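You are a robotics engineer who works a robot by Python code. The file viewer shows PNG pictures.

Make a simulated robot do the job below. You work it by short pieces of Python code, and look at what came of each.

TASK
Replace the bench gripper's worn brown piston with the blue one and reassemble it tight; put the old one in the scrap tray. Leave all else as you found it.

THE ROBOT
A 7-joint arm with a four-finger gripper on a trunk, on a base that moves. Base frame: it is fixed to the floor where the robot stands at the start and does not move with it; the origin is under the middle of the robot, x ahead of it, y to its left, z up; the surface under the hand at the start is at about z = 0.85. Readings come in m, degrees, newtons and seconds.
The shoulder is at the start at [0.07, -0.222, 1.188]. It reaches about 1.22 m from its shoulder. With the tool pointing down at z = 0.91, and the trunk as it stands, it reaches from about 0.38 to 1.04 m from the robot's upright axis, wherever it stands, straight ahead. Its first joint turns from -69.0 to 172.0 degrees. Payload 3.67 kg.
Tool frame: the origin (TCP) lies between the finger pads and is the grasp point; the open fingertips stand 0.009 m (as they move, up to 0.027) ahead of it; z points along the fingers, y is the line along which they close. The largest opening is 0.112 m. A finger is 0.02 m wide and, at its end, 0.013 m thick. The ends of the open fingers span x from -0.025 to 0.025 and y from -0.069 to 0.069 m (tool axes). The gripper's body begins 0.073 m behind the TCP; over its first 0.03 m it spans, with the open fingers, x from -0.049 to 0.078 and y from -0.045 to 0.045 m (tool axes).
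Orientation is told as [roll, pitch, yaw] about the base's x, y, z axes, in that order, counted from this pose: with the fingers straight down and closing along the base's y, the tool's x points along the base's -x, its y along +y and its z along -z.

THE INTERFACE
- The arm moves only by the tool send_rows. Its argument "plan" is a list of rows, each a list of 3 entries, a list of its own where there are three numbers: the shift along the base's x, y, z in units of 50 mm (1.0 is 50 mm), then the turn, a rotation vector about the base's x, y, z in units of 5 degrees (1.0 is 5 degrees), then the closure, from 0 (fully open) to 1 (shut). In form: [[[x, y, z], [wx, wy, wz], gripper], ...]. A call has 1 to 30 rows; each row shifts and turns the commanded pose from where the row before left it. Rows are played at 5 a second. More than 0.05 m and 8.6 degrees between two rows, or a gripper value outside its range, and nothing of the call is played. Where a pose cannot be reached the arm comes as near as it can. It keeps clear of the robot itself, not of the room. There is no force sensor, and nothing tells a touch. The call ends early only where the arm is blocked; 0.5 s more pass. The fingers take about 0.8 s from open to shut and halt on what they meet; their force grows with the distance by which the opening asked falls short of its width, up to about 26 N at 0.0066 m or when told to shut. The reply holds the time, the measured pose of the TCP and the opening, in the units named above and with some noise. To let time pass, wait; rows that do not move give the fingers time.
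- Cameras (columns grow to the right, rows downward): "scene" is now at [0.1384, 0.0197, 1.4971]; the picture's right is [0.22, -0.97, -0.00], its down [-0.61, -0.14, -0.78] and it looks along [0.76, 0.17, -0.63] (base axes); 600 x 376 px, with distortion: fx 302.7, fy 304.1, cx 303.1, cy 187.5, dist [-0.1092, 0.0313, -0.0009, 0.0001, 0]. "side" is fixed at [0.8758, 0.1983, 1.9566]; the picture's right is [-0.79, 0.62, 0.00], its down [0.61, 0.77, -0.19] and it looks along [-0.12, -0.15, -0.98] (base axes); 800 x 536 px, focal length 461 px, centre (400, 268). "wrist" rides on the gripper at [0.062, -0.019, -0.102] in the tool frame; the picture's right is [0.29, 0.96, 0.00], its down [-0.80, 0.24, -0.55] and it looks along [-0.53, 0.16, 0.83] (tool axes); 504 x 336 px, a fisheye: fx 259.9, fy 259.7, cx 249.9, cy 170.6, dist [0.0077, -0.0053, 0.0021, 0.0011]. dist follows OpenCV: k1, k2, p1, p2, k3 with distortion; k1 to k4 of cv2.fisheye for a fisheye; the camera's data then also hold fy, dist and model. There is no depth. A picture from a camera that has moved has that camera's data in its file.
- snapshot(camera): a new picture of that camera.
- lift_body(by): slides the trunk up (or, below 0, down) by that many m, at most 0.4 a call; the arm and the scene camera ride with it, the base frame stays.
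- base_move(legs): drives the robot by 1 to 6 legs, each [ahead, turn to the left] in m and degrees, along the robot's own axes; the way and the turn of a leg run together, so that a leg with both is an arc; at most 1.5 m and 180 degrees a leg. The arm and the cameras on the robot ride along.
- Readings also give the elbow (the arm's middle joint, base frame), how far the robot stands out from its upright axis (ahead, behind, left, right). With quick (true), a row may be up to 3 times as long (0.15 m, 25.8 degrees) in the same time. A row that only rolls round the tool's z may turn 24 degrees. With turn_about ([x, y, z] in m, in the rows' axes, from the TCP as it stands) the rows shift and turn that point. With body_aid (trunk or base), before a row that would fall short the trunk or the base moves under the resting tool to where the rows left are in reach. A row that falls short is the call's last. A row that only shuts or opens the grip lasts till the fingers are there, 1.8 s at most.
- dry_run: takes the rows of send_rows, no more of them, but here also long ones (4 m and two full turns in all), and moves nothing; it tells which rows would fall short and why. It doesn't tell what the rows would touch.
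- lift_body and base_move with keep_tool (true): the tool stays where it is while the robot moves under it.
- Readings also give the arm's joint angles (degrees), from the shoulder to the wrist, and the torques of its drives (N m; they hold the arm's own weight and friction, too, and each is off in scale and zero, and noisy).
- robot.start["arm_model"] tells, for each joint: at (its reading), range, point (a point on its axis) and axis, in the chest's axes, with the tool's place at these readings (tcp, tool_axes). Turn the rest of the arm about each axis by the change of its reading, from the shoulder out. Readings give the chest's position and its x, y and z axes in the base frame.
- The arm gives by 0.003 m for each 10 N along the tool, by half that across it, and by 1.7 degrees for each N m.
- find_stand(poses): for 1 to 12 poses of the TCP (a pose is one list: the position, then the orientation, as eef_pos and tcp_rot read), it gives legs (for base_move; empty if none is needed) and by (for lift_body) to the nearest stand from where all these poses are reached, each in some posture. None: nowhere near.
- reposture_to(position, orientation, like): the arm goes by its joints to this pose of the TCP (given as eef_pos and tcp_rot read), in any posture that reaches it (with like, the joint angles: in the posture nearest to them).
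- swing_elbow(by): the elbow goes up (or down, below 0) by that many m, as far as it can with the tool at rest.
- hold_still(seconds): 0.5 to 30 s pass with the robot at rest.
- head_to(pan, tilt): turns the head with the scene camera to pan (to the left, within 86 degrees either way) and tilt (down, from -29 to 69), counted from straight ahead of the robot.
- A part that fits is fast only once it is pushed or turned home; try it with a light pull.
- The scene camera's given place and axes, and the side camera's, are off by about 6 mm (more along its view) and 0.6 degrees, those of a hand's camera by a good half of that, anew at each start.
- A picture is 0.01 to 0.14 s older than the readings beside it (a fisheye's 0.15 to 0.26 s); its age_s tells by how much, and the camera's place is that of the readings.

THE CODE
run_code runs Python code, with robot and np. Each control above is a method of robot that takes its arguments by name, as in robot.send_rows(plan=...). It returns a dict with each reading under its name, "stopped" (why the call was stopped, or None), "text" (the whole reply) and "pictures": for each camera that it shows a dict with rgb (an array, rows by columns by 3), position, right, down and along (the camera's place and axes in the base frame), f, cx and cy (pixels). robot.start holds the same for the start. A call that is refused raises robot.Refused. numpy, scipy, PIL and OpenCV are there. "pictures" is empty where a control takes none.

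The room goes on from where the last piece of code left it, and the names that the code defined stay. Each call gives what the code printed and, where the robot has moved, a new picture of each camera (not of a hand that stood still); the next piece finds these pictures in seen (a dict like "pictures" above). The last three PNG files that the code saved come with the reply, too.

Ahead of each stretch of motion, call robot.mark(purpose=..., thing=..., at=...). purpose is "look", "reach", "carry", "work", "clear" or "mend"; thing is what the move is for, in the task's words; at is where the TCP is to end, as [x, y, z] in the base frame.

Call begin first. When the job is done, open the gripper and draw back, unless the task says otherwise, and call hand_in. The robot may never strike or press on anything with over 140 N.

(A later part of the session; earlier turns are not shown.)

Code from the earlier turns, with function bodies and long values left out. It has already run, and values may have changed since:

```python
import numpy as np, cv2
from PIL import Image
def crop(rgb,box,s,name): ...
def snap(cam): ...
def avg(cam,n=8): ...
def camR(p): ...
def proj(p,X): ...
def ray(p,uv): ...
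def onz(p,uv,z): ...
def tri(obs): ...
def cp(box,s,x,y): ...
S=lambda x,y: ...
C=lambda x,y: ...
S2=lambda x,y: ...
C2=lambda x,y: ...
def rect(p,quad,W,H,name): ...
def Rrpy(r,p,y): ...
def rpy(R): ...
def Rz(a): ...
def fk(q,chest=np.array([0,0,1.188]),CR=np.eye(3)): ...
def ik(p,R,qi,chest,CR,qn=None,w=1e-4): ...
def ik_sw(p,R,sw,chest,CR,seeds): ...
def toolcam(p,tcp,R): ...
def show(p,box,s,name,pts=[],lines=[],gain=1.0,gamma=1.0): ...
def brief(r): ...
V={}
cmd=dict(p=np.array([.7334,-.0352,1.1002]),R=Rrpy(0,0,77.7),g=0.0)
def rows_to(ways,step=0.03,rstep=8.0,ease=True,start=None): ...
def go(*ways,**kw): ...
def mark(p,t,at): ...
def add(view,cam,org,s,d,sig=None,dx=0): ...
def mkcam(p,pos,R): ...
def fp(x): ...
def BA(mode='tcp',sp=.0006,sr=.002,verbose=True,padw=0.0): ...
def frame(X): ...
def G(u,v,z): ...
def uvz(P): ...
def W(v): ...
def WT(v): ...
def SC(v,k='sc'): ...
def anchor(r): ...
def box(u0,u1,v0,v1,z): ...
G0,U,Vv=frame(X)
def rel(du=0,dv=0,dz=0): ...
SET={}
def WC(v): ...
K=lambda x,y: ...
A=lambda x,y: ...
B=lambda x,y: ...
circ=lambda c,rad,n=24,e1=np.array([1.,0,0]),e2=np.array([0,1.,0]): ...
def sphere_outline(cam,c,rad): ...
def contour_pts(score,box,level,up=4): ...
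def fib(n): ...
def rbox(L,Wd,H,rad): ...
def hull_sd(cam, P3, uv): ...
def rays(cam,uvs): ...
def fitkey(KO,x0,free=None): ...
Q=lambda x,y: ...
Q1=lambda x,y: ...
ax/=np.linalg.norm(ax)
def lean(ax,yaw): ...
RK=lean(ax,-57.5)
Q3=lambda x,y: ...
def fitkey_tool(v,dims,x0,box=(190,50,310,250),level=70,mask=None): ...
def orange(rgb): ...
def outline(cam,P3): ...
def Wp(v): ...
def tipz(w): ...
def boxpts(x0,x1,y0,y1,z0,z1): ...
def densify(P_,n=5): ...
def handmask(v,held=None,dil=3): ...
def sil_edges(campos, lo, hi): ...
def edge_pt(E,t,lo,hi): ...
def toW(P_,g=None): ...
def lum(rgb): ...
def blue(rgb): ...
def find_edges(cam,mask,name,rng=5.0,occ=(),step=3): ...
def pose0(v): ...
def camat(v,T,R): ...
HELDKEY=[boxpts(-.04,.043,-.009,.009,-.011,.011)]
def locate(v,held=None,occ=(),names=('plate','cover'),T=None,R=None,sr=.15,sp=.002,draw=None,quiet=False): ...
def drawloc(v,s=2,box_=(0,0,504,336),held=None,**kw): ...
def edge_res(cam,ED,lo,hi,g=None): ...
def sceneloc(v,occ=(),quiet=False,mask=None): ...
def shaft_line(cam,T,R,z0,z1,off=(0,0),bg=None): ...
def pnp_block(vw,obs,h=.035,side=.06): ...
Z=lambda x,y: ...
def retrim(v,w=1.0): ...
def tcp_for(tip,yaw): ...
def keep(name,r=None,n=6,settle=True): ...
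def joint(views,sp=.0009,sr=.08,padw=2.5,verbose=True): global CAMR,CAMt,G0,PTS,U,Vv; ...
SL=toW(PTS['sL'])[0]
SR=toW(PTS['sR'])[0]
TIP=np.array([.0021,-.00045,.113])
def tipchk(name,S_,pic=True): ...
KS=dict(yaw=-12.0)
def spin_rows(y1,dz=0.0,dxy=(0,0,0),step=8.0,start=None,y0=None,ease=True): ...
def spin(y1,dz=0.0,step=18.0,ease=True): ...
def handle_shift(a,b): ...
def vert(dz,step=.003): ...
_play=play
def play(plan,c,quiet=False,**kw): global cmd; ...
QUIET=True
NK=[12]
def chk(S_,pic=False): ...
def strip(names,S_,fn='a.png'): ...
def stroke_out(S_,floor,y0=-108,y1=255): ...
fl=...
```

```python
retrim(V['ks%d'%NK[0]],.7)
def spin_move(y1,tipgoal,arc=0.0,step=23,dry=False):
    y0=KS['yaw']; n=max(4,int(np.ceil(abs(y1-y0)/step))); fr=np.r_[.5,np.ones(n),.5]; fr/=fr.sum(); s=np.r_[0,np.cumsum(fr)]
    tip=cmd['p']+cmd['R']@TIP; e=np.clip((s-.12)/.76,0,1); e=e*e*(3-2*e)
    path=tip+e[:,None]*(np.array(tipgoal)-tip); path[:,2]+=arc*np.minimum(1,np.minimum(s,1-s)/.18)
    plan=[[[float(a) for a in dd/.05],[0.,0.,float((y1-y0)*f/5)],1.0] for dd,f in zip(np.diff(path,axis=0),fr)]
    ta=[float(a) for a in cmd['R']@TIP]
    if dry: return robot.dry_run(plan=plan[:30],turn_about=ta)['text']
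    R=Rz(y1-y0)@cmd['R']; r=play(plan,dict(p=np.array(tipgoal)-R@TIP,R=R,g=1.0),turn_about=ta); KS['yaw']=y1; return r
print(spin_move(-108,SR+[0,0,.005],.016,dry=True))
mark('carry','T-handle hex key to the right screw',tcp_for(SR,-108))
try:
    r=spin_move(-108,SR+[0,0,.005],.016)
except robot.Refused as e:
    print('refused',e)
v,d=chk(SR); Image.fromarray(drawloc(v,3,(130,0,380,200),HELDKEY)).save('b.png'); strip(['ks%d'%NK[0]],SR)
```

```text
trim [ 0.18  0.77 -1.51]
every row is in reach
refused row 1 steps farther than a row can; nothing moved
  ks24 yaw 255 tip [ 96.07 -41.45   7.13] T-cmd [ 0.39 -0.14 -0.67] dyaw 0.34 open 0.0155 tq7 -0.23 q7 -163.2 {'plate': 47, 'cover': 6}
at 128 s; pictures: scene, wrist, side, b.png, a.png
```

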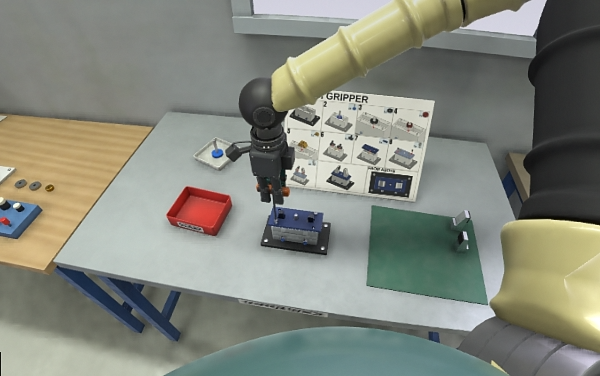

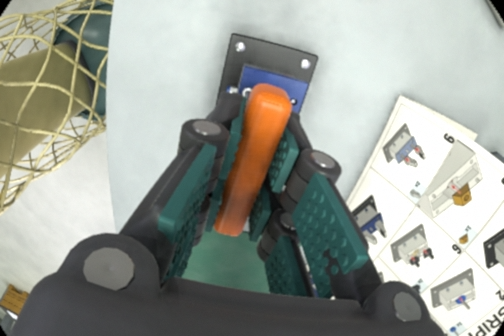

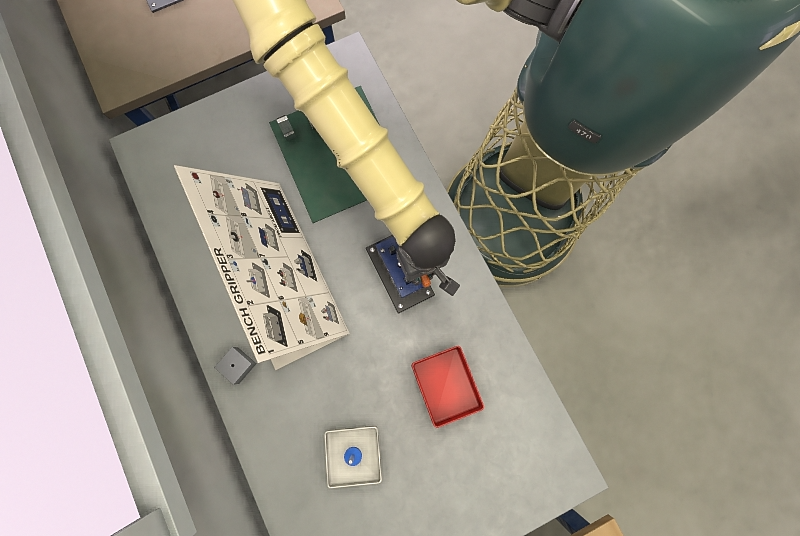

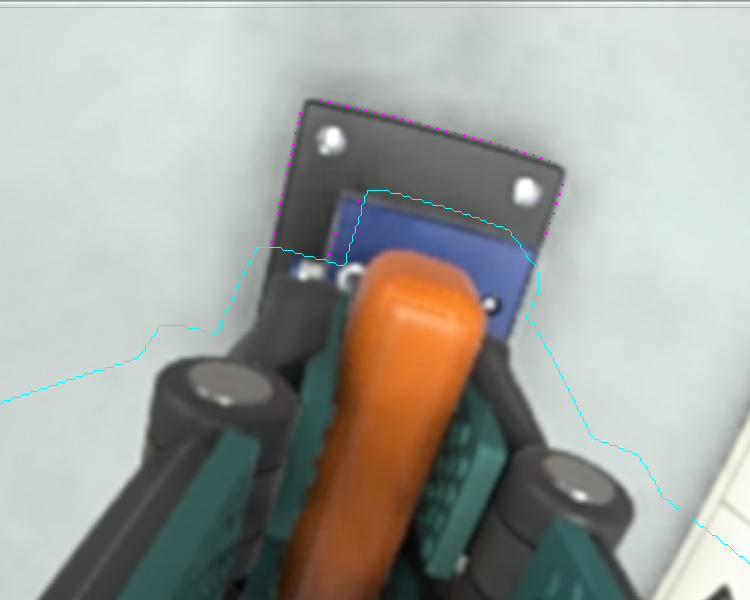

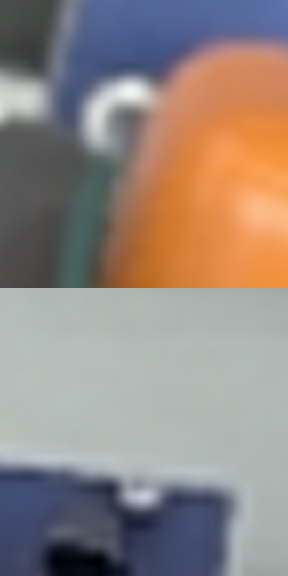

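```python
def cross(y1,tipgoal,arc,n=12):
    y0=KS['yaw']; sg=np.sign(y1-y0); tip=cmd['p']+cmd['R']@TIP; s=np.linspace(0,1,n+1)
    e=np.clip((s-.15)/.85,0,1); e=e*e*(3-2*e); path=tip+e[:,None]*(np.array(tipgoal)-tip); path[:,2]+=arc*np.minimum(1,np.minimum(s/.2,(1-s)/.17))
    dy=sg*min(8.4,abs(y1-y0)/n)
    plan=[[[float(a) for a in dd/.05],[0.,0.,float(dy/5)],1.0] for dd in np.diff(path,axis=0)]
    rest=y1-y0-dy*n
    if abs(rest)>1e-6:
        m=int(np.ceil(abs(rest)/23)); fr=np.r_[np.ones(m),.5]; fr/=fr.sum(); plan+=[[[0.,0.,0.],[0.,0.,float(rest*f/5)],1.0] for f in fr]
    R=Rz(y1-y0)@cmd['R']; r=play(plan,dict(p=np.array(tipgoal)-R@TIP,R=R,g=1.0),turn_about=[float(a) for a in cmd['R']@TIP]); KS['yaw']=y1; return r
r=cross(-108,SR+[0,0,.005],.016)
v,d=chk(SR); Image.fromarray(drawloc(v,3,(130,0,380,200),HELDKEY)).save('b.png'); strip(['ks%d'%NK[0]],SR); print(r['text'])
```

```text
ks25 yaw -108 tip [-0.24  0.3   3.88] T-cmd [ 0.02  0.15 -1.12] dyaw 0.52 open 0.0155 tq7 -0.11 q7 121.2 {'plate': 22, 'cover': 54}
t: 133.2
eef_pos: [0.7515, -0.0197, 1.0526]
tcp_rot: [0.2, 0.0, -107.6]
opening: 0.0155
joint angles: [151.2, -1.2, -1.0, 129.5, 4.1, -21.7, 121.3]
joint torques: [31.45, 3.38, -0.64, -3.37, 0.04, -0.58, -0.24]
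elbow: [0.5462, -0.0732, 1.7069]
joints allow a turn about the tool's z of: [70.0, -360.0]
trunk travel left (down, up): [-0.716, 0.124]
robot x, y, heading: [0.1466, 0.0227, 17.7]
stands out: [0.62, 0.28, 0.3, 0.3]
chest position: [0.1463, 0.0212, 1.2675]
chest axes: [[0.9527, 0.304, 0.0], [-0.304, 0.9527, 0.0004], [0.0001, -0.0004, 1.0]]
head pan, tilt: [-20.0, 48.0]
at 134 s; pictures: scene, wrist, side, b.png, a.png
```

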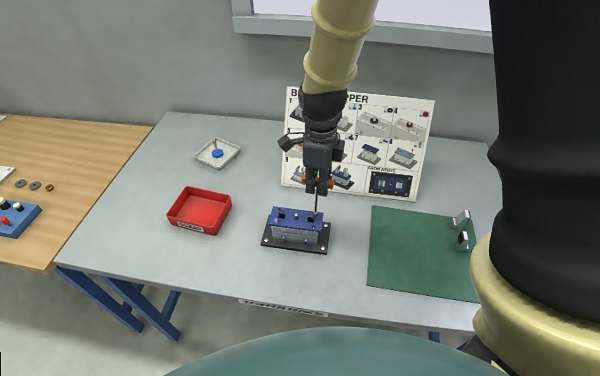

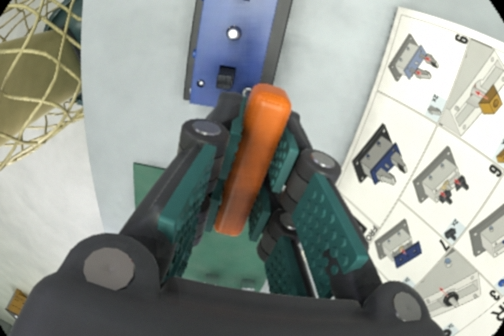

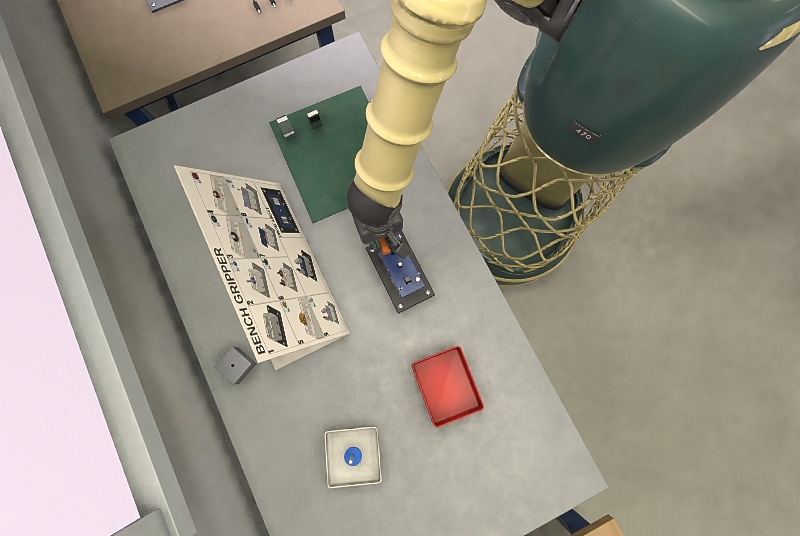

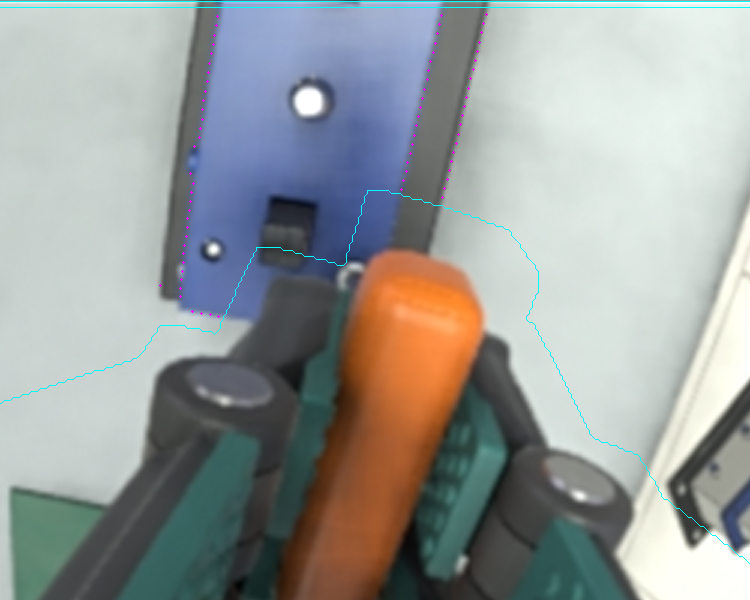

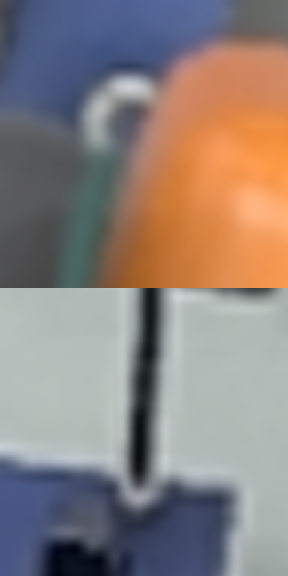

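```python
cam=camat(v,v['T'],v['R']); show(cam,(185,15,285,115),8,'b.png',pts=[G(0,0,.941),toW(PTS['dR'])[0],SR],lines=[box(-.0679,.0679,-.0288,.0288,.9271)])
HELDKEY=[boxpts(-.036,.040,-.008,.008,-.009,.009)]
mark('work','right cover screw',tcp_for(SR,-108))
go((rel(-d[0],-d[1],.001-d[2]),None,None,.003),(rel(-d[0],-d[1],-.0052-d[2]),None,None,.002),ease=False); v,d1=chk(SR); strip(['ks%d'%NK[0]],SR)
```

```text
ks26 yaw -108 tip [-1.07 -0.05 -2.94] T-cmd [-0.84 -0.06  1.15] dyaw 0.56 open 0.0155 tq7 -0.17 q7 121.1 {'plate': 25, 'cover': 57}
at 135 s; pictures: scene, wrist, side, b.png, a.png
```

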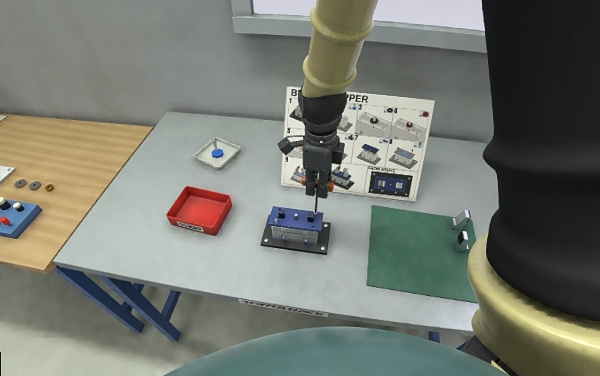

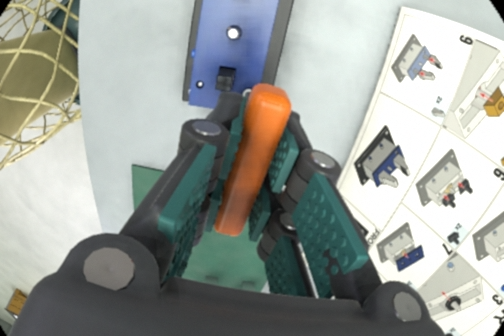

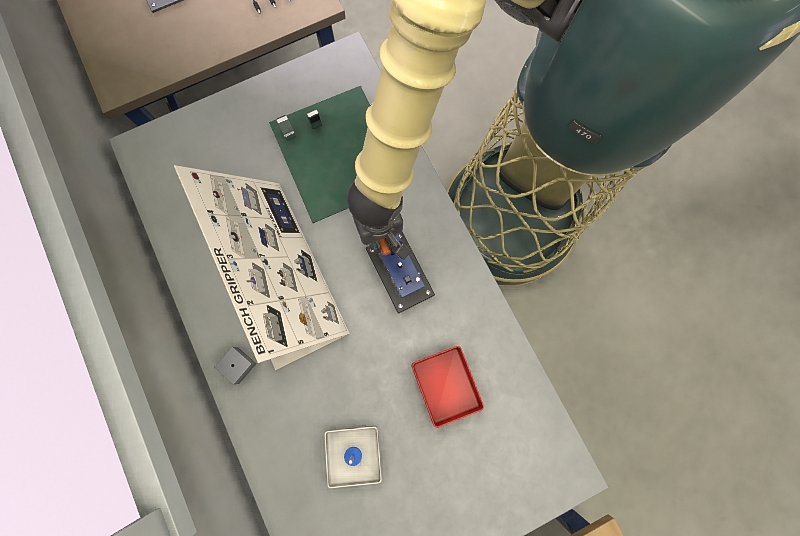

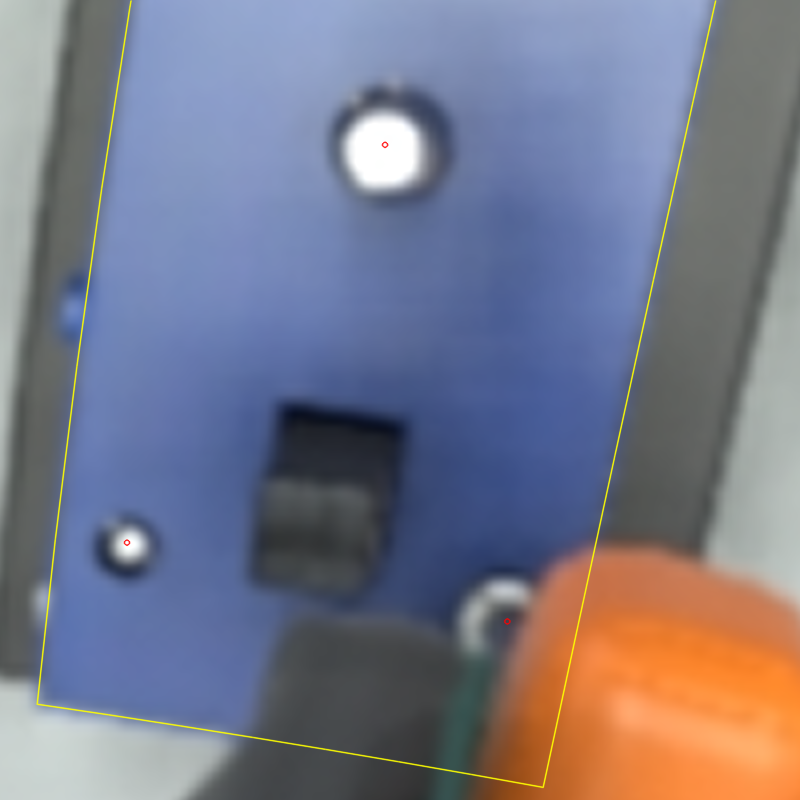

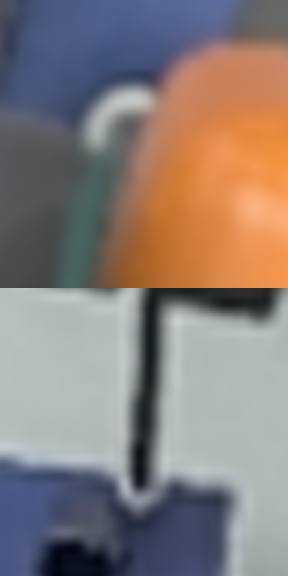

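```python
spin(-78,step=6,ease=False); v,d1=chk(SR)
spin(-48,step=8,ease=False); v,d1=chk(SR)
strip(['ks%d'%i for i in range(NK[0]-3,NK[0]+1)],SR)
```

```text
ks27 yaw -78 tip [-0.68  0.05 -4.64] T-cmd [-0.42 -0.21 -0.55] dyaw 0.31 open 0.015 tq7 -0.08 q7 103.2 {'plate': 28, 'cover': 71}
  ks28 yaw -48 tip [-0.44  0.31 -3.97] T-cmd [-0.87  0.6   0.1 ] dyaw 0.24 open 0.015 tq7 -0.21 q7 85.9 {'plate': 41, 'cover': 103}
at 139 s; pictures: scene, wrist, side, a.png
```

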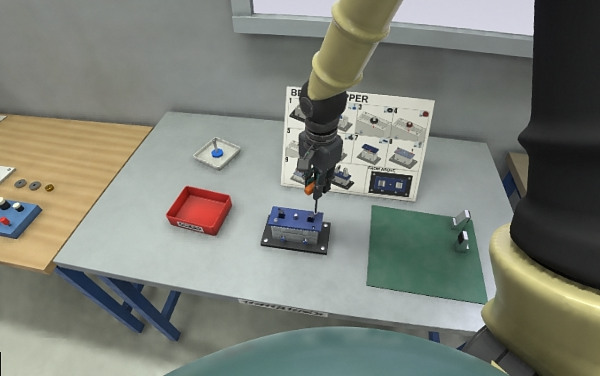

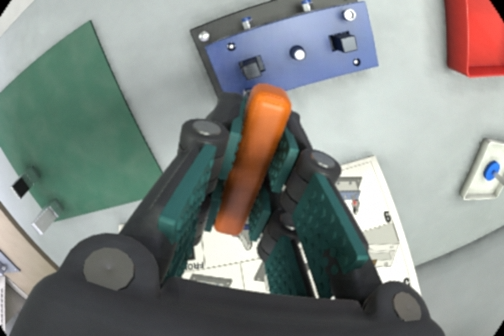

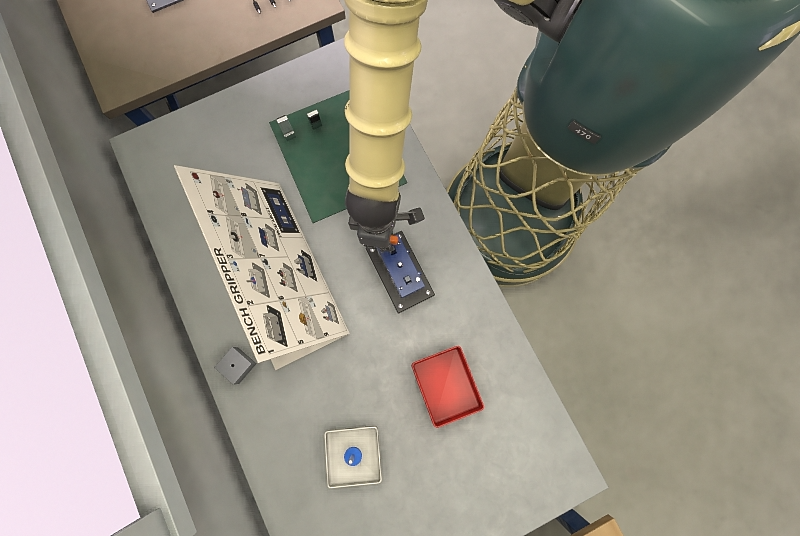

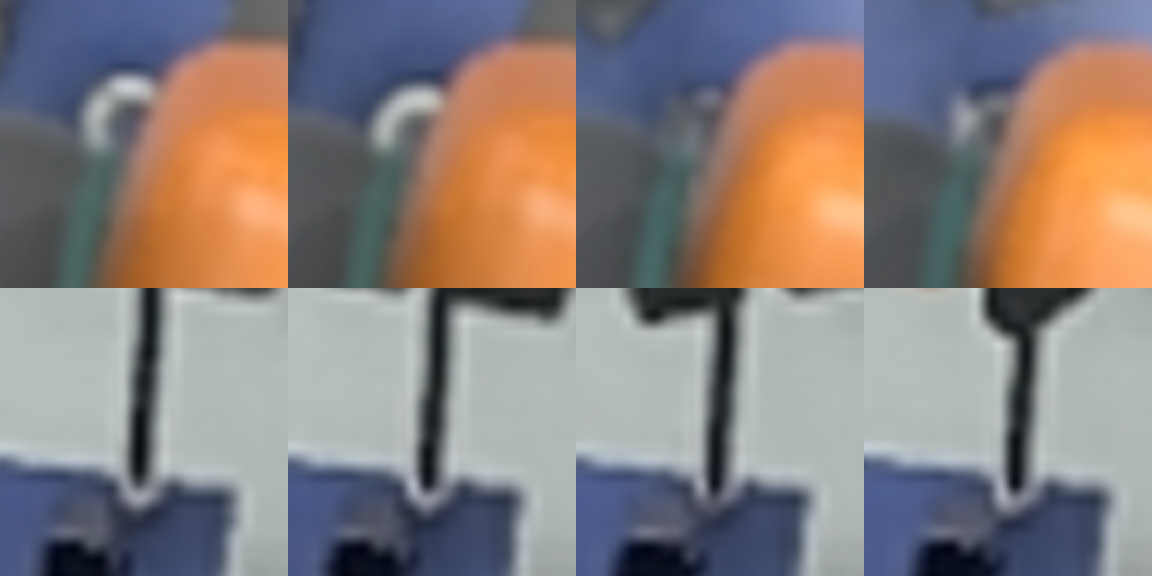

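```python
print(robot.dry_run(plan=[[[0,0,0],[0,0,303/5/20],1]]*20,turn_about=[float(a) for a in cmd['R']@TIP])['text'])
def stroke_out(S_,floor,y0=-108,y1=255):
    spin(y0,step=23); v,d=chk(S_)
    go((rel(-d[0],-d[1],floor+.0055-d[2]),None,None,.003),(rel(-d[0],-d[1],floor-.0014-d[2]),None,None,.003),ease=False); v,d1=chk(S_)
    if d1[2]>floor+.0012:
        print('not seated'); spin(y0+30,step=6,ease=False); v,d1=chk(S_)
        if d1[2]>floor+.0012: return None
    spin(y1,dz=.0002,step=20); v,d2=chk(S_)
    vert(.0105,.004); return d2[2]
spin(255,dz=0,step=20); v,d2=chk(SR); fl=d2[2]; vert(.0105,.004)
for i in range(2):
    f2=stroke_out(SR,fl); print('floor',f2)
    if f2 is None: break
    fl=f2
v,d=chk(SR); strip(['ks%d'%i for i in range(NK[0]-4,NK[0]+1)],SR)
```

```text
every row is in reach
  ks29 yaw 255 tip [-0.61 -0.3  -4.49] T-cmd [-1.01 -0.36 -0.41] dyaw 0.29 open 0.0157 tq7 0.01 q7 -172.0 {'plate': 26, 'cover': 56}
  ks30 yaw -108 tip [-0.52  0.75  5.28] T-cmd [-1.08  0.85 -1.15] dyaw 0.24 open 0.0157 tq7 -0.18 q7 120.4 {'plate': 25, 'cover': 55}
  ks31 yaw -108 tip [-0.24 -0.23 -4.27] T-cmd [-0.83  0.53  0.47] dyaw 0.33 open 0.0157 tq7 0.01 q7 120.4 {'plate': 25, 'cover': 55}
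  ks32 yaw 255 tip [-0.41 -0.08 -3.5 ] T-cmd [-1.42  0.78  1.04] dyaw 0.40 open 0.0157 tq7 -0.19 q7 -172.2 {'plate': 25, 'cover': 56}
floor -0.003500387501009894
  ks33 yaw -108 tip [-0.44 -0.66  5.09] T-cmd [-1.43  0.02 -0.88] dyaw 0.40 open 0.0157 tq7 -0.12 q7 119.5 {'plate': 25, 'cover': 53}
  ks34 yaw -108 tip [-0.16 -0.12 -3.23] T-cmd [-0.88 -0.07  0.81] dyaw 0.49 open 0.0157 tq7 0.0 q7 119.5 {'plate': 25, 'cover': 56}
  ks35 yaw 255 tip [-0.43 -0.22 -2.57] T-cmd [-1.25 -0.07  1.26] dyaw 0.28 open 0.0157 tq7 -0.01 q7 -172.1 {'plate': 25, 'cover': 57}
floor -0.002571066937120392
  ks36 yaw 255 tip [ 0.27 -0.06  5.66] T-cmd [-1.22  0.17 -1.02] dyaw 0.15 open 0.0157 tq7 0.13 q7 -172.2 {'plate': 25, 'cover': 55}
at 170 s; pictures: scene, wrist, side, a.png
```

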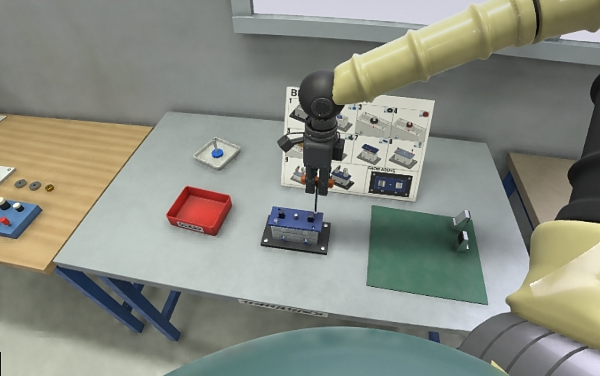

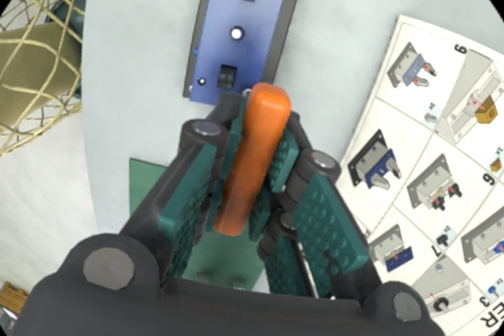

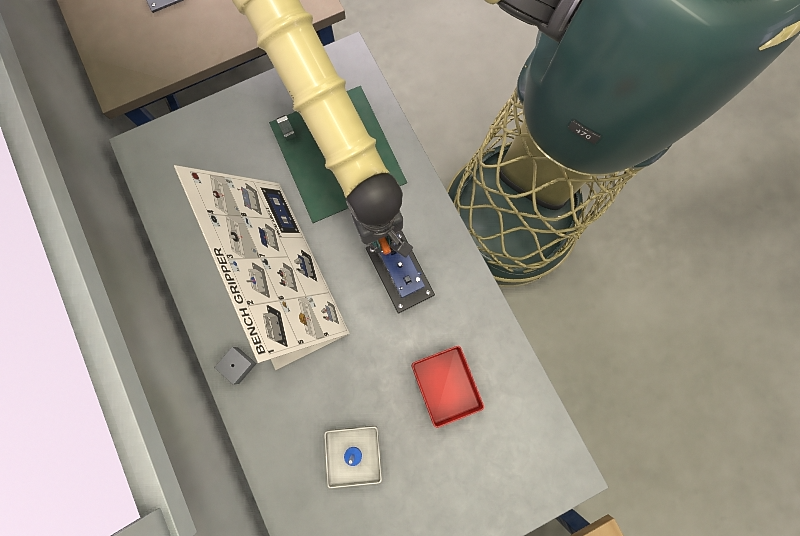

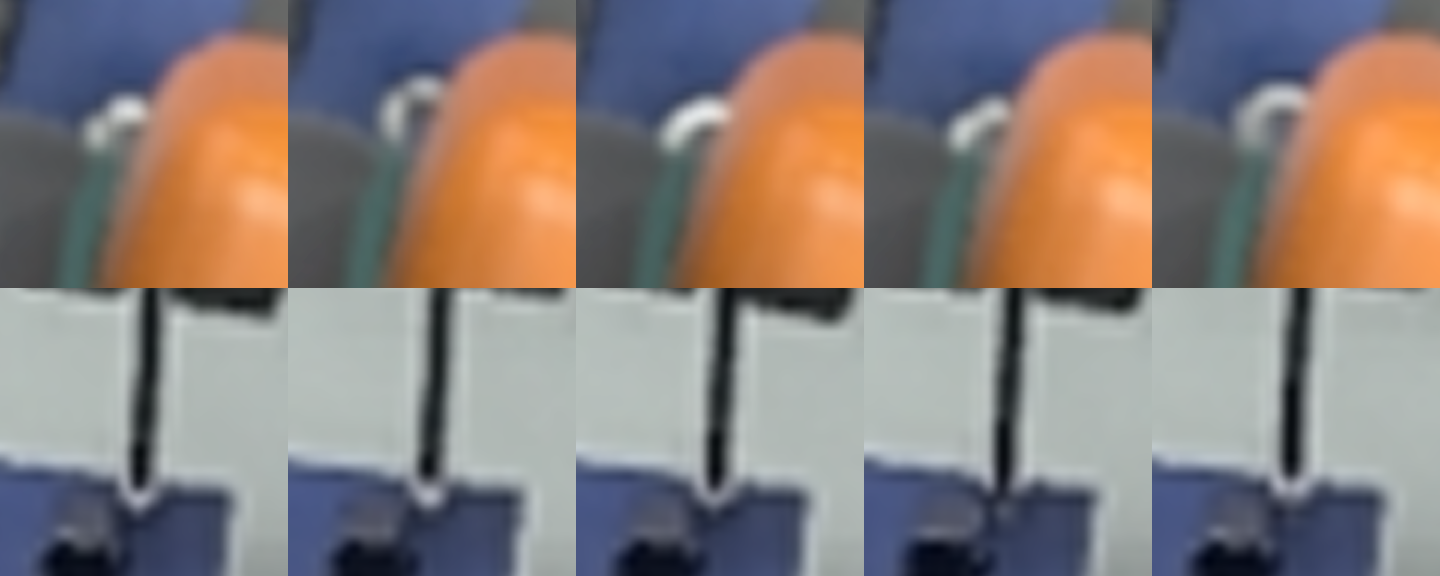

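```python
for k in('ks19','ks26','ks28','ks29','ks32','ks36'): print(k,handle_shift('ks0',k))
f2=stroke_out(SR,fl,y0=-111,y1=251); print('floor',f2); fl=f2
f2=stroke_out(SR,fl,y0=-112,y1=70); print('floor',f2)
v,d=chk(SR); strip(['ks%d'%i for i in range(NK[0]-4,NK[0]+1)],SR)
```

```text
ks19 [(5, array([-0.15, -0.03])), (-20, array([0.18, 0.45]))]
ks26 [(17, array([-0.35,  0.02])), (-20, array([-0.37,  0.14]))]
ks28 [(2, array([-0.15,  0.15])), (-29, array([-0.43,  0.21]))]
ks29 [(24, array([-0.48,  0.13])), (-43, array([-0.03,  0.36]))]
ks32 [(41, array([-0.68,  0.11])), (-50, array([-0.02,  0.53]))]
ks36 [(47, array([-0.76,  0.11])), (-57, array([-0.18,  0.53]))]
  ks37 yaw -111 tip [ 0.23 -0.2   5.17] T-cmd [-1.38  0.36 -1.51] dyaw 0.49 open 0.0157 tq7 0.08 q7 123.0 {'plate': 25, 'cover': 56}
  ks38 yaw -111 tip [-0.39  0.03 -2.53] T-cmd [-1.91  0.49 -0.07] dyaw 0.50 open 0.0157 tq7 -0.13 q7 122.7 {'plate': 25, 'cover': 55}
  ks39 yaw 251 tip [-0.35  0.13 -1.43] T-cmd [-1.03  0.25  0.85] dyaw 0.53 open 0.0157 tq7 -0.03 q7 -168.6 {'plate': 24, 'cover': 57}
floor -0.0014257700570809995
  ks40 yaw -112 tip [0.92 0.21 6.89] T-cmd [-0.46  0.22 -1.35] dyaw 0.69 open 0.0157 tq7 -0.18 q7 122.2 {'plate': 25, 'cover': 54}
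  ks41 yaw -112 tip [-0.49  0.06 -1.39] T-cmd [-0.22  0.41  0.1 ] dyaw 0.20 open 0.0157 tq7 0.13 q7 122.4 {'plate': 25, 'cover': 56}
  ks42 yaw 70 tip [-0.48  0.23 -0.76] T-cmd [-1.11  0.25  0.53] dyaw 0.55 open 0.0157 tq7 -0.11 q7 3.8 {'plate': 38, 'cover': 24}
floor -0.0007635092586540937
  ks43 yaw 70 tip [-0.69 -0.63  7.55] T-cmd [-1.09 -0.43 -1.67] dyaw 0.42 open 0.0157 tq7 0.05 q7 3.0 {'plate': 36, 'cover': 27}
at 193 s; pictures: scene, wrist, side, a.png
```

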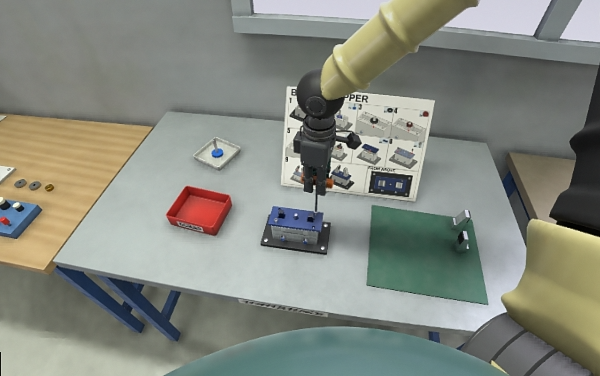

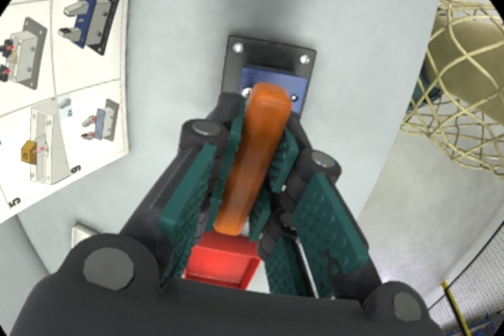

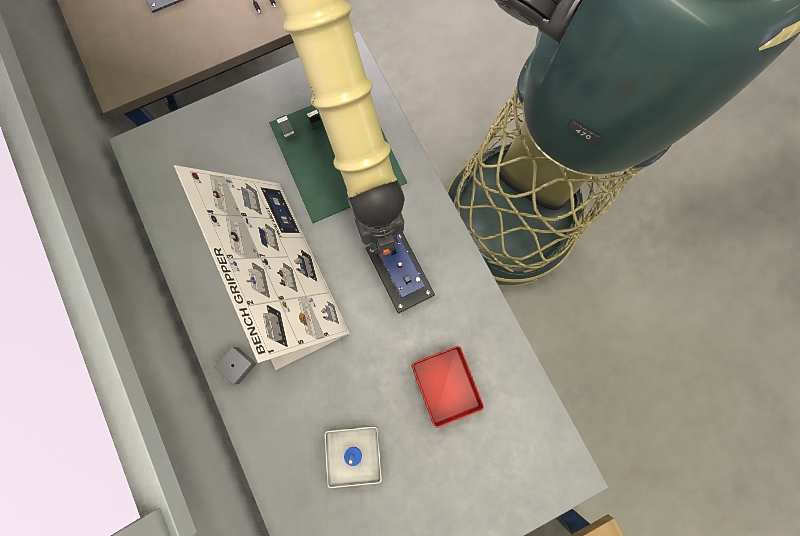

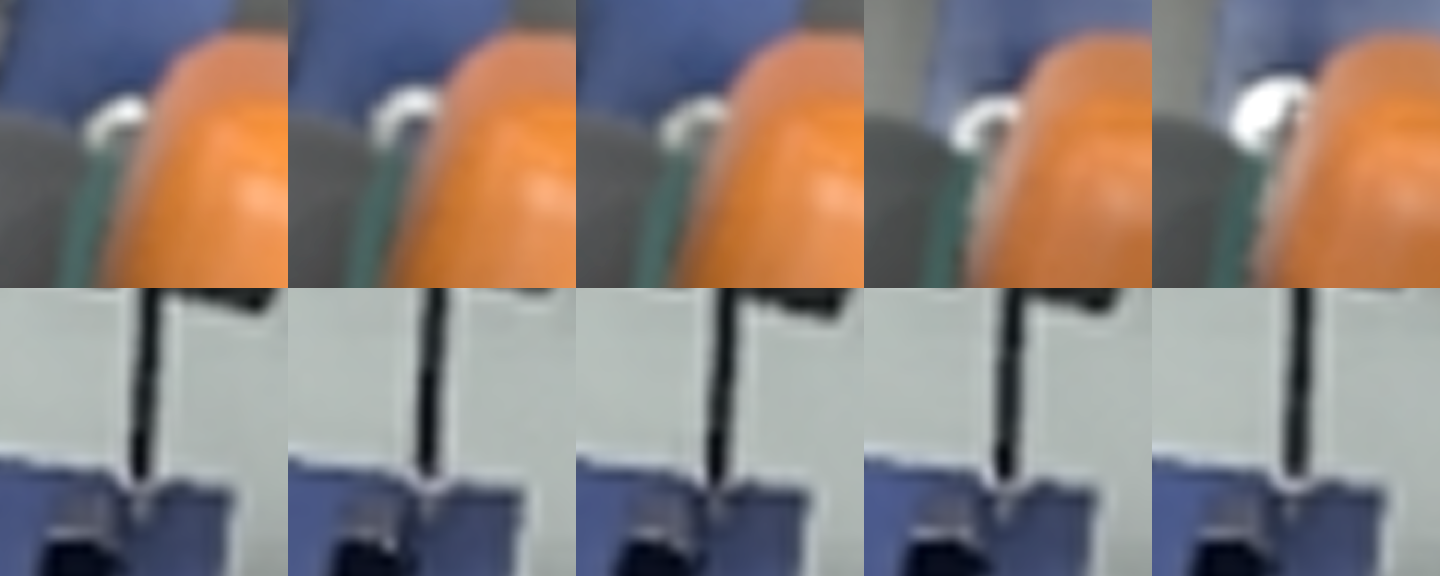

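```python
go((rel(-d[0],-d[1],.0045-d[2]),None,None,.003),(rel(-d[0],-d[1],-.0022-d[2]),None,None,.003),ease=False); v,d1=chk(SR)
spin(251,dz=0,step=20); v,d2=chk(SR)
strip(['ks%d'%i for i in range(NK[0]-4,NK[0]+1)],SR)
```

```text
ks44 yaw 70 tip [-0.6   0.29 -0.84] T-cmd [-1.67 -0.23 -0.31] dyaw 0.40 open 0.0152 tq7 0.01 q7 3.6 {'plate': 41, 'cover': 24}
  ks45 yaw 251 tip [-0.65  0.28 -1.35] T-cmd [-0.93  0.37 -0.81] dyaw 0.15 open 0.0155 tq7 0.08 q7 -168.4 {'plate': 25, 'cover': 57}
at 198 s; pictures: scene, wrist, side, a.png
```

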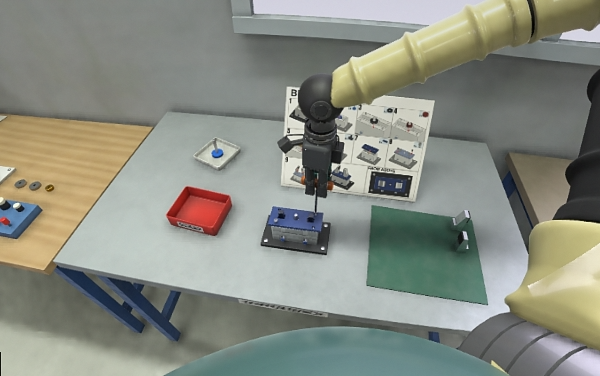

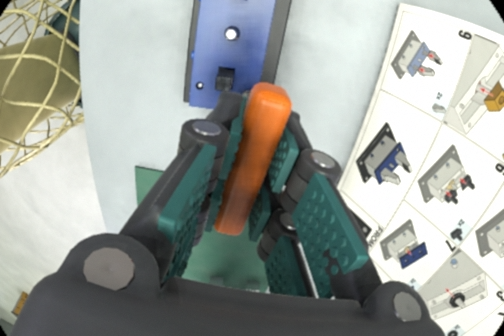

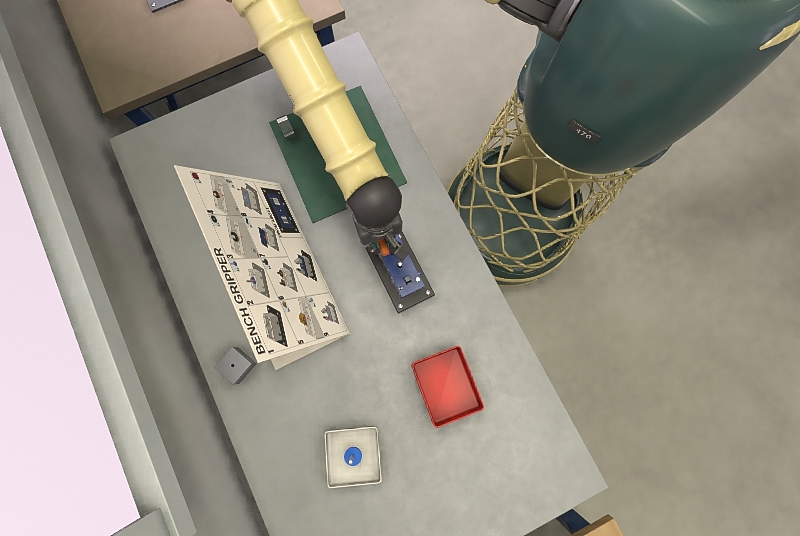

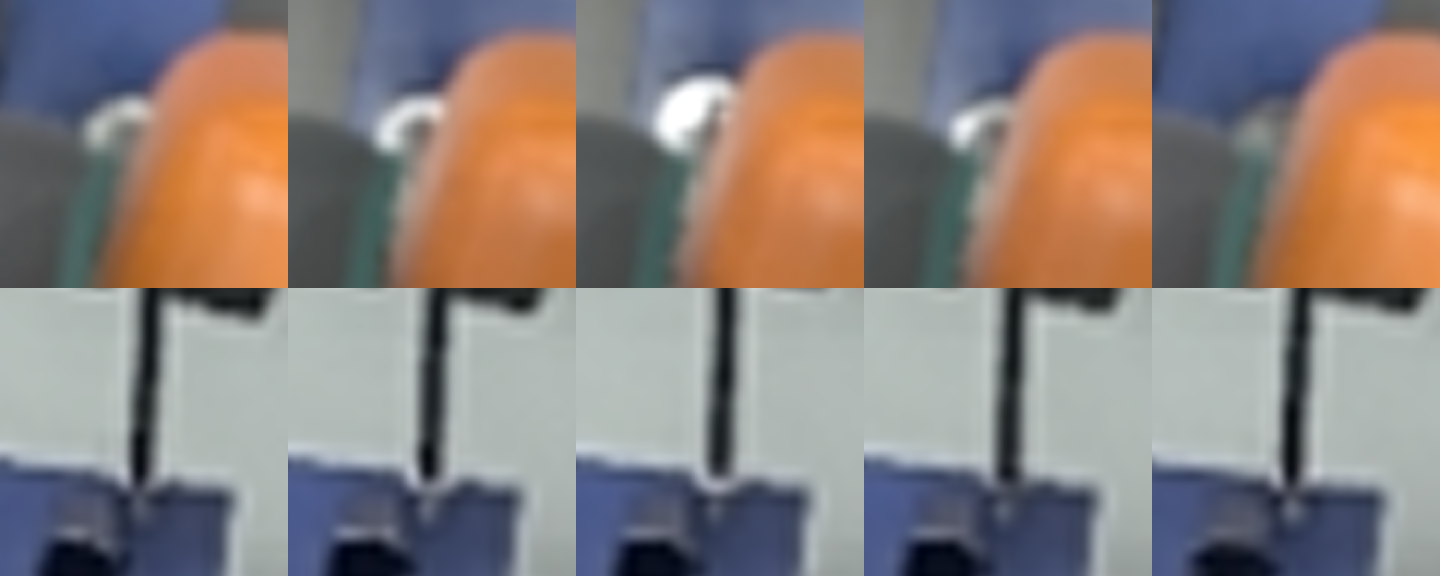

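```python
QUIET=False
print(uvz(SET['key']['p']),uvz(V['k_up']['cmd']['p']),uvz(V['k2']['cmd']['p']))
mark('carry','T-handle hex key back to its block',SET['key']['p'])
r=vert(.014,.005)
TR=np.array([0,.0016,-.0008])
KUP=V['k_up']['cmd']['p']+TR
def Gk(u,v_,z): return G(u+.0015,v_,z)
ways=[(G(-.03,.03,1.085),215,None,.02),(G(.12,.10,1.09),110,None,.03),(G(.19,.24,1.07),20,None,.03),(G(.17,.385,1.04),-55,None,.03),(Gk(.085,.425,1.022),-60,None,.02),(KUP+U*.012+[0,0,.004],RK,None,.015),(KUP,RK,None,.006)]
plan,c=rows_to(ways,rstep=8.4); print(len(plan),robot.dry_run(plan=plan[:30])['text'])
r=play(plan,c); v=keep('kr1')
Image.fromarray(np.hstack([show(V[k]['w'],(190,30,310,130),6,None) for k in('k_up','kr1')])).save('a.png')
```

```text
[0.0295 0.4365 0.9634] [0.0297 0.4343 1.0114] [0.0467 0.4278 1.012 ]
t 198.7 rows 3 cmd [ 0.7522 -0.0196  1.06  ] [   0.    0. -109.] err mm [-0.1 -0.3 -0.3] deg [0.  0.1 0.6] open 0.0155 q [ 134   48   38  129  -76  -61 -169] tq [31.23, -10.72, 15.35, 0.01, -0.09, -0.65, 0.1] chest z 1.2684
51 every row is in reach
t 209.8 rows 51 cmd [ 1.1726 -0.025   1.0106] [  1.6  -2.  -57.5] err mm [ 0.9 -2.3 -0.3] deg [0.1 0.2 0.1] open 0.0156 q [118   8  -3  61  -2 -54  68] tq [56.15, -0.96, 0.9, -11.32, -0.35, -0.46, 0.18] chest z 1.2662
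at 210 s; pictures: scene, wrist, side, a.png
```

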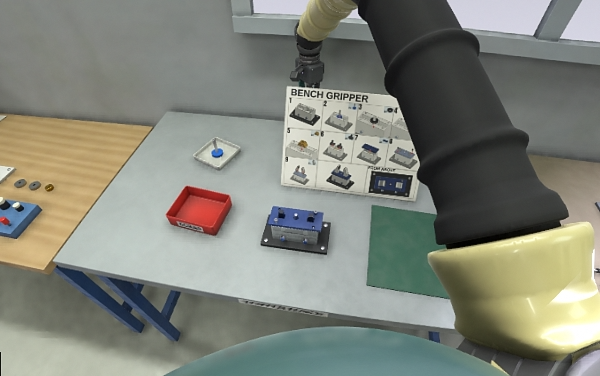

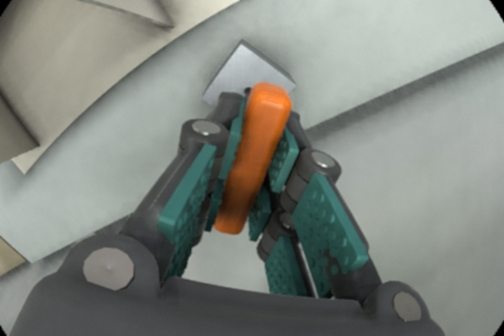

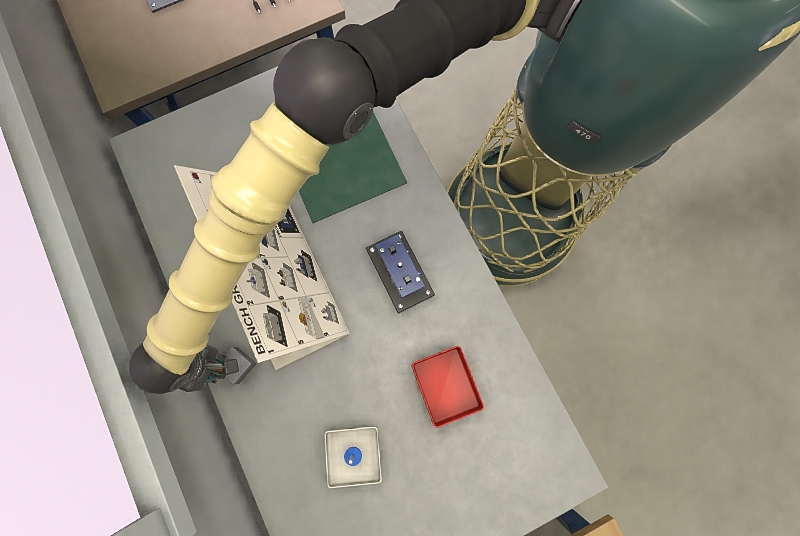

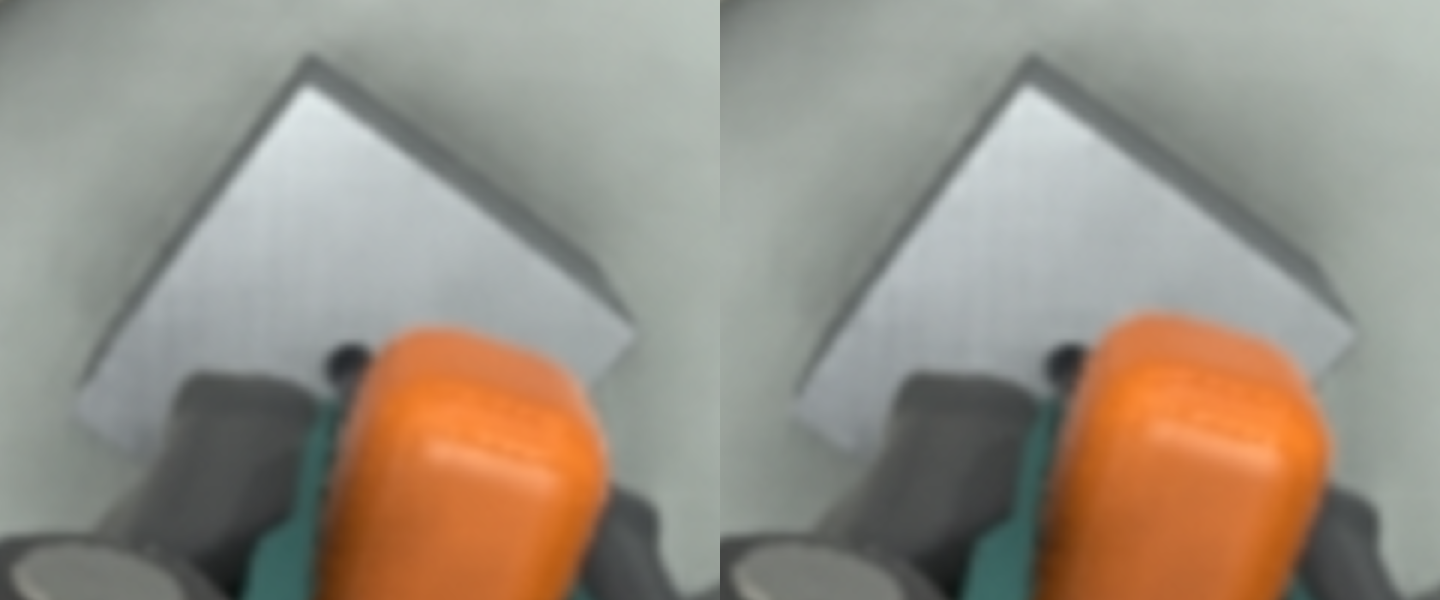

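```python
r=go((cmd['p']+cmd['R']@[-.0007,0,.008],None,None,.004),(cmd['p']+cmd['R']@[-.0007,0,.02],None,None,.003),ease=False); v=keep('kr2')
xb=None
Image.fromarray(np.hstack([show(V[k]['w'],(190,30,310,130),6,None) for k in('kr1','kr2')])).save('a.png'); print(v['r']['eef_pos'],cmd['p'],v['r']['joint torques'])
```

```text
t 212.0 rows 7 cmd [ 1.1738 -0.0259  0.9906] [  1.6  -2.  -57.5] err mm [ 0.6 -0.4 -1.6] deg [0.1 0.2 0.1] open 0.0156 q [116   8  -3  61  -2 -53  68] tq [56.13, -1.15, 0.89, -10.02, -0.35, -0.38, -0.04] chest z 1.2662
[1.1745, -0.0262, 0.9891] [ 1.1738 -0.0259  0.9906] [56.59, -0.78, 0.95, -9.68, 0.01, -0.85, -0.04]
at 212 s; pictures: scene, wrist, side, a.png
```

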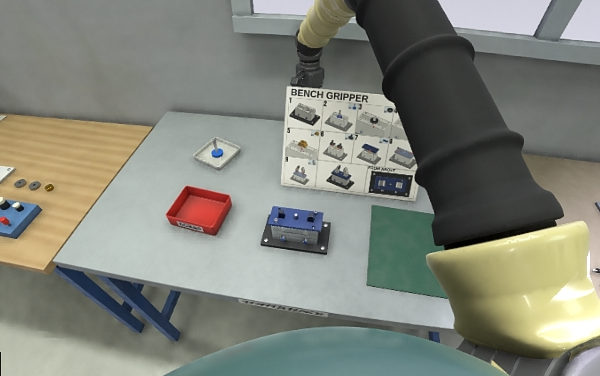

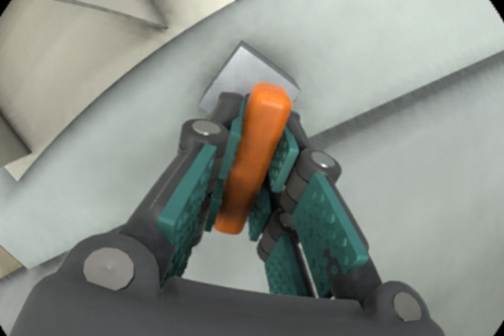

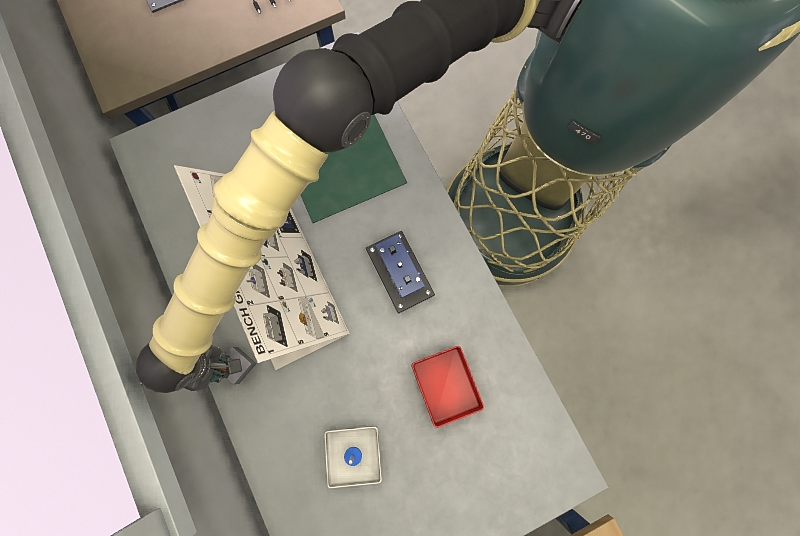

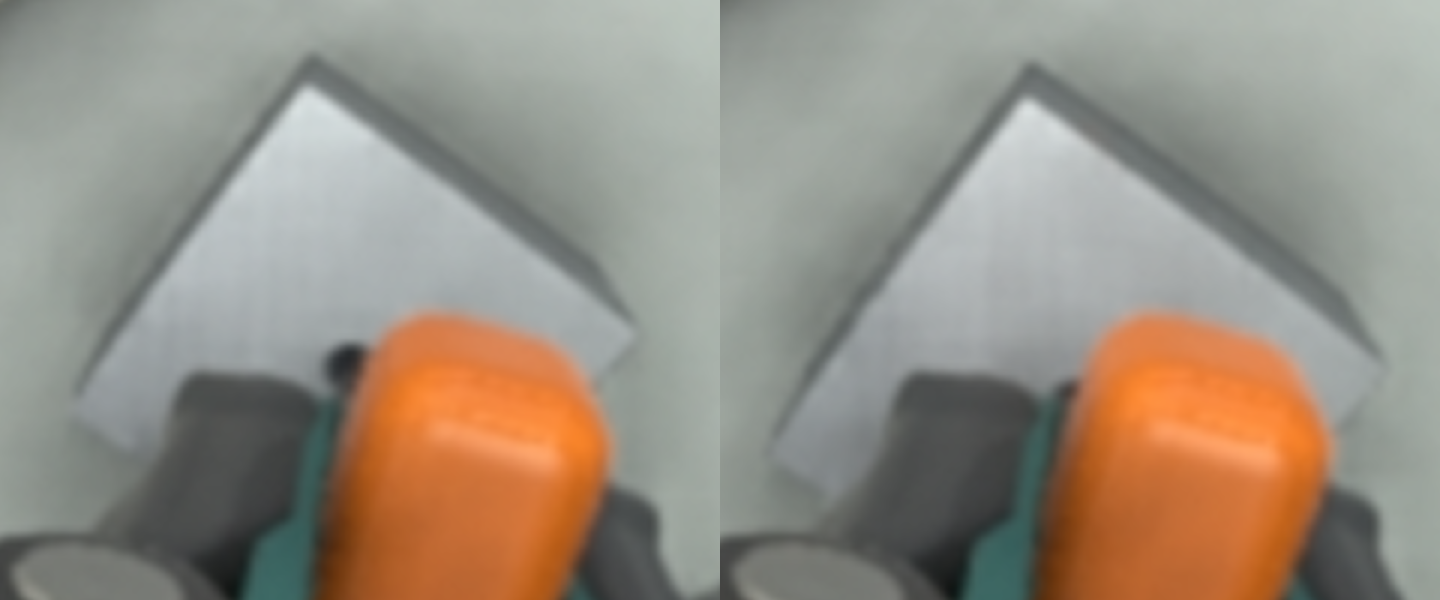

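```python
r=go((cmd['p']+cmd['R']@[0,0,.022],None,None,.008),(cmd['p']+cmd['R']@[0,0,.0275],None,None,.003),ease=False); keep('kr3'); SET['key2']=dict(cmd)
mark('clear','T-handle hex key',KUP)
r=go((None,None,0.65)); keep('kr4')
r=go((cmd['p']+ax*.05,None,None,.015)); v=keep('kr5')
Image.fromarray(np.hstack([show(V[k]['w'],(190,30,330,250),3,None) for k in('kr3','kr4','kr5')])).save('a.png')
def L_(*p): return [toW(a)[0] for a in p]
def cubes(u,v_,z0,z1): return [box(-u,u,-v_,v_,z0),box(-u,u,-v_,v_,z1)]
vv=V['rep']; a=show(camat(vv,vv['T'],vv['R']),(135,185,225,290),9,None,gamma=.8); vv=V['start']; b=show(camat(vv,vv['T'],vv['R']),(434,105,504,210),9,None,gamma=.8)
Image.fromarray(np.hstack([a,b])).save('b.png')
vv=V['ks28']; show(camat(vv,vv['T'],vv['R']),(180,0,390,110),7,'c.png',gamma=.8)
```

```text
t 213.7 rows 5 cmd [ 1.175  -0.0263  0.9632] [  1.6  -2.  -57.5] err mm [-1.  -1.4  1.5] deg [ 0.  -0.   0.1] open 0.0156 q [114   8  -3  61  -2 -51  68] tq [54.11, -0.57, 0.84, -9.01, -0.41, -0.15, 0.11] chest z 1.2665
t 215.0 rows 1 cmd [ 1.175  -0.0263  0.9632] [  1.6  -2.  -57.5] err mm [ 0.1 -0.9  0.1] deg [0.1 0.1 0. ] open 0.039 q [114   8  -3  61  -2 -51  68] tq [56.93, 1.12, -0.14, -8.58, -0.19, -0.31, 0.08] chest z 1.2664
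t 216.9 rows 6 cmd [ 1.1728 -0.0256  1.0131] [  1.6  -2.  -57.5] err mm [ 0.4 -0.8  0.2] deg [0.1 0.1 0. ] open 0.039 q [118   8  -4  62  -2 -53  68] tq [56.34, 0.3, 0.74, -9.0, -0.4, -0.39, -0.16] chest z 1.2664
at 217 s; pictures: scene, wrist, side, a.png, b.png, c.png
```

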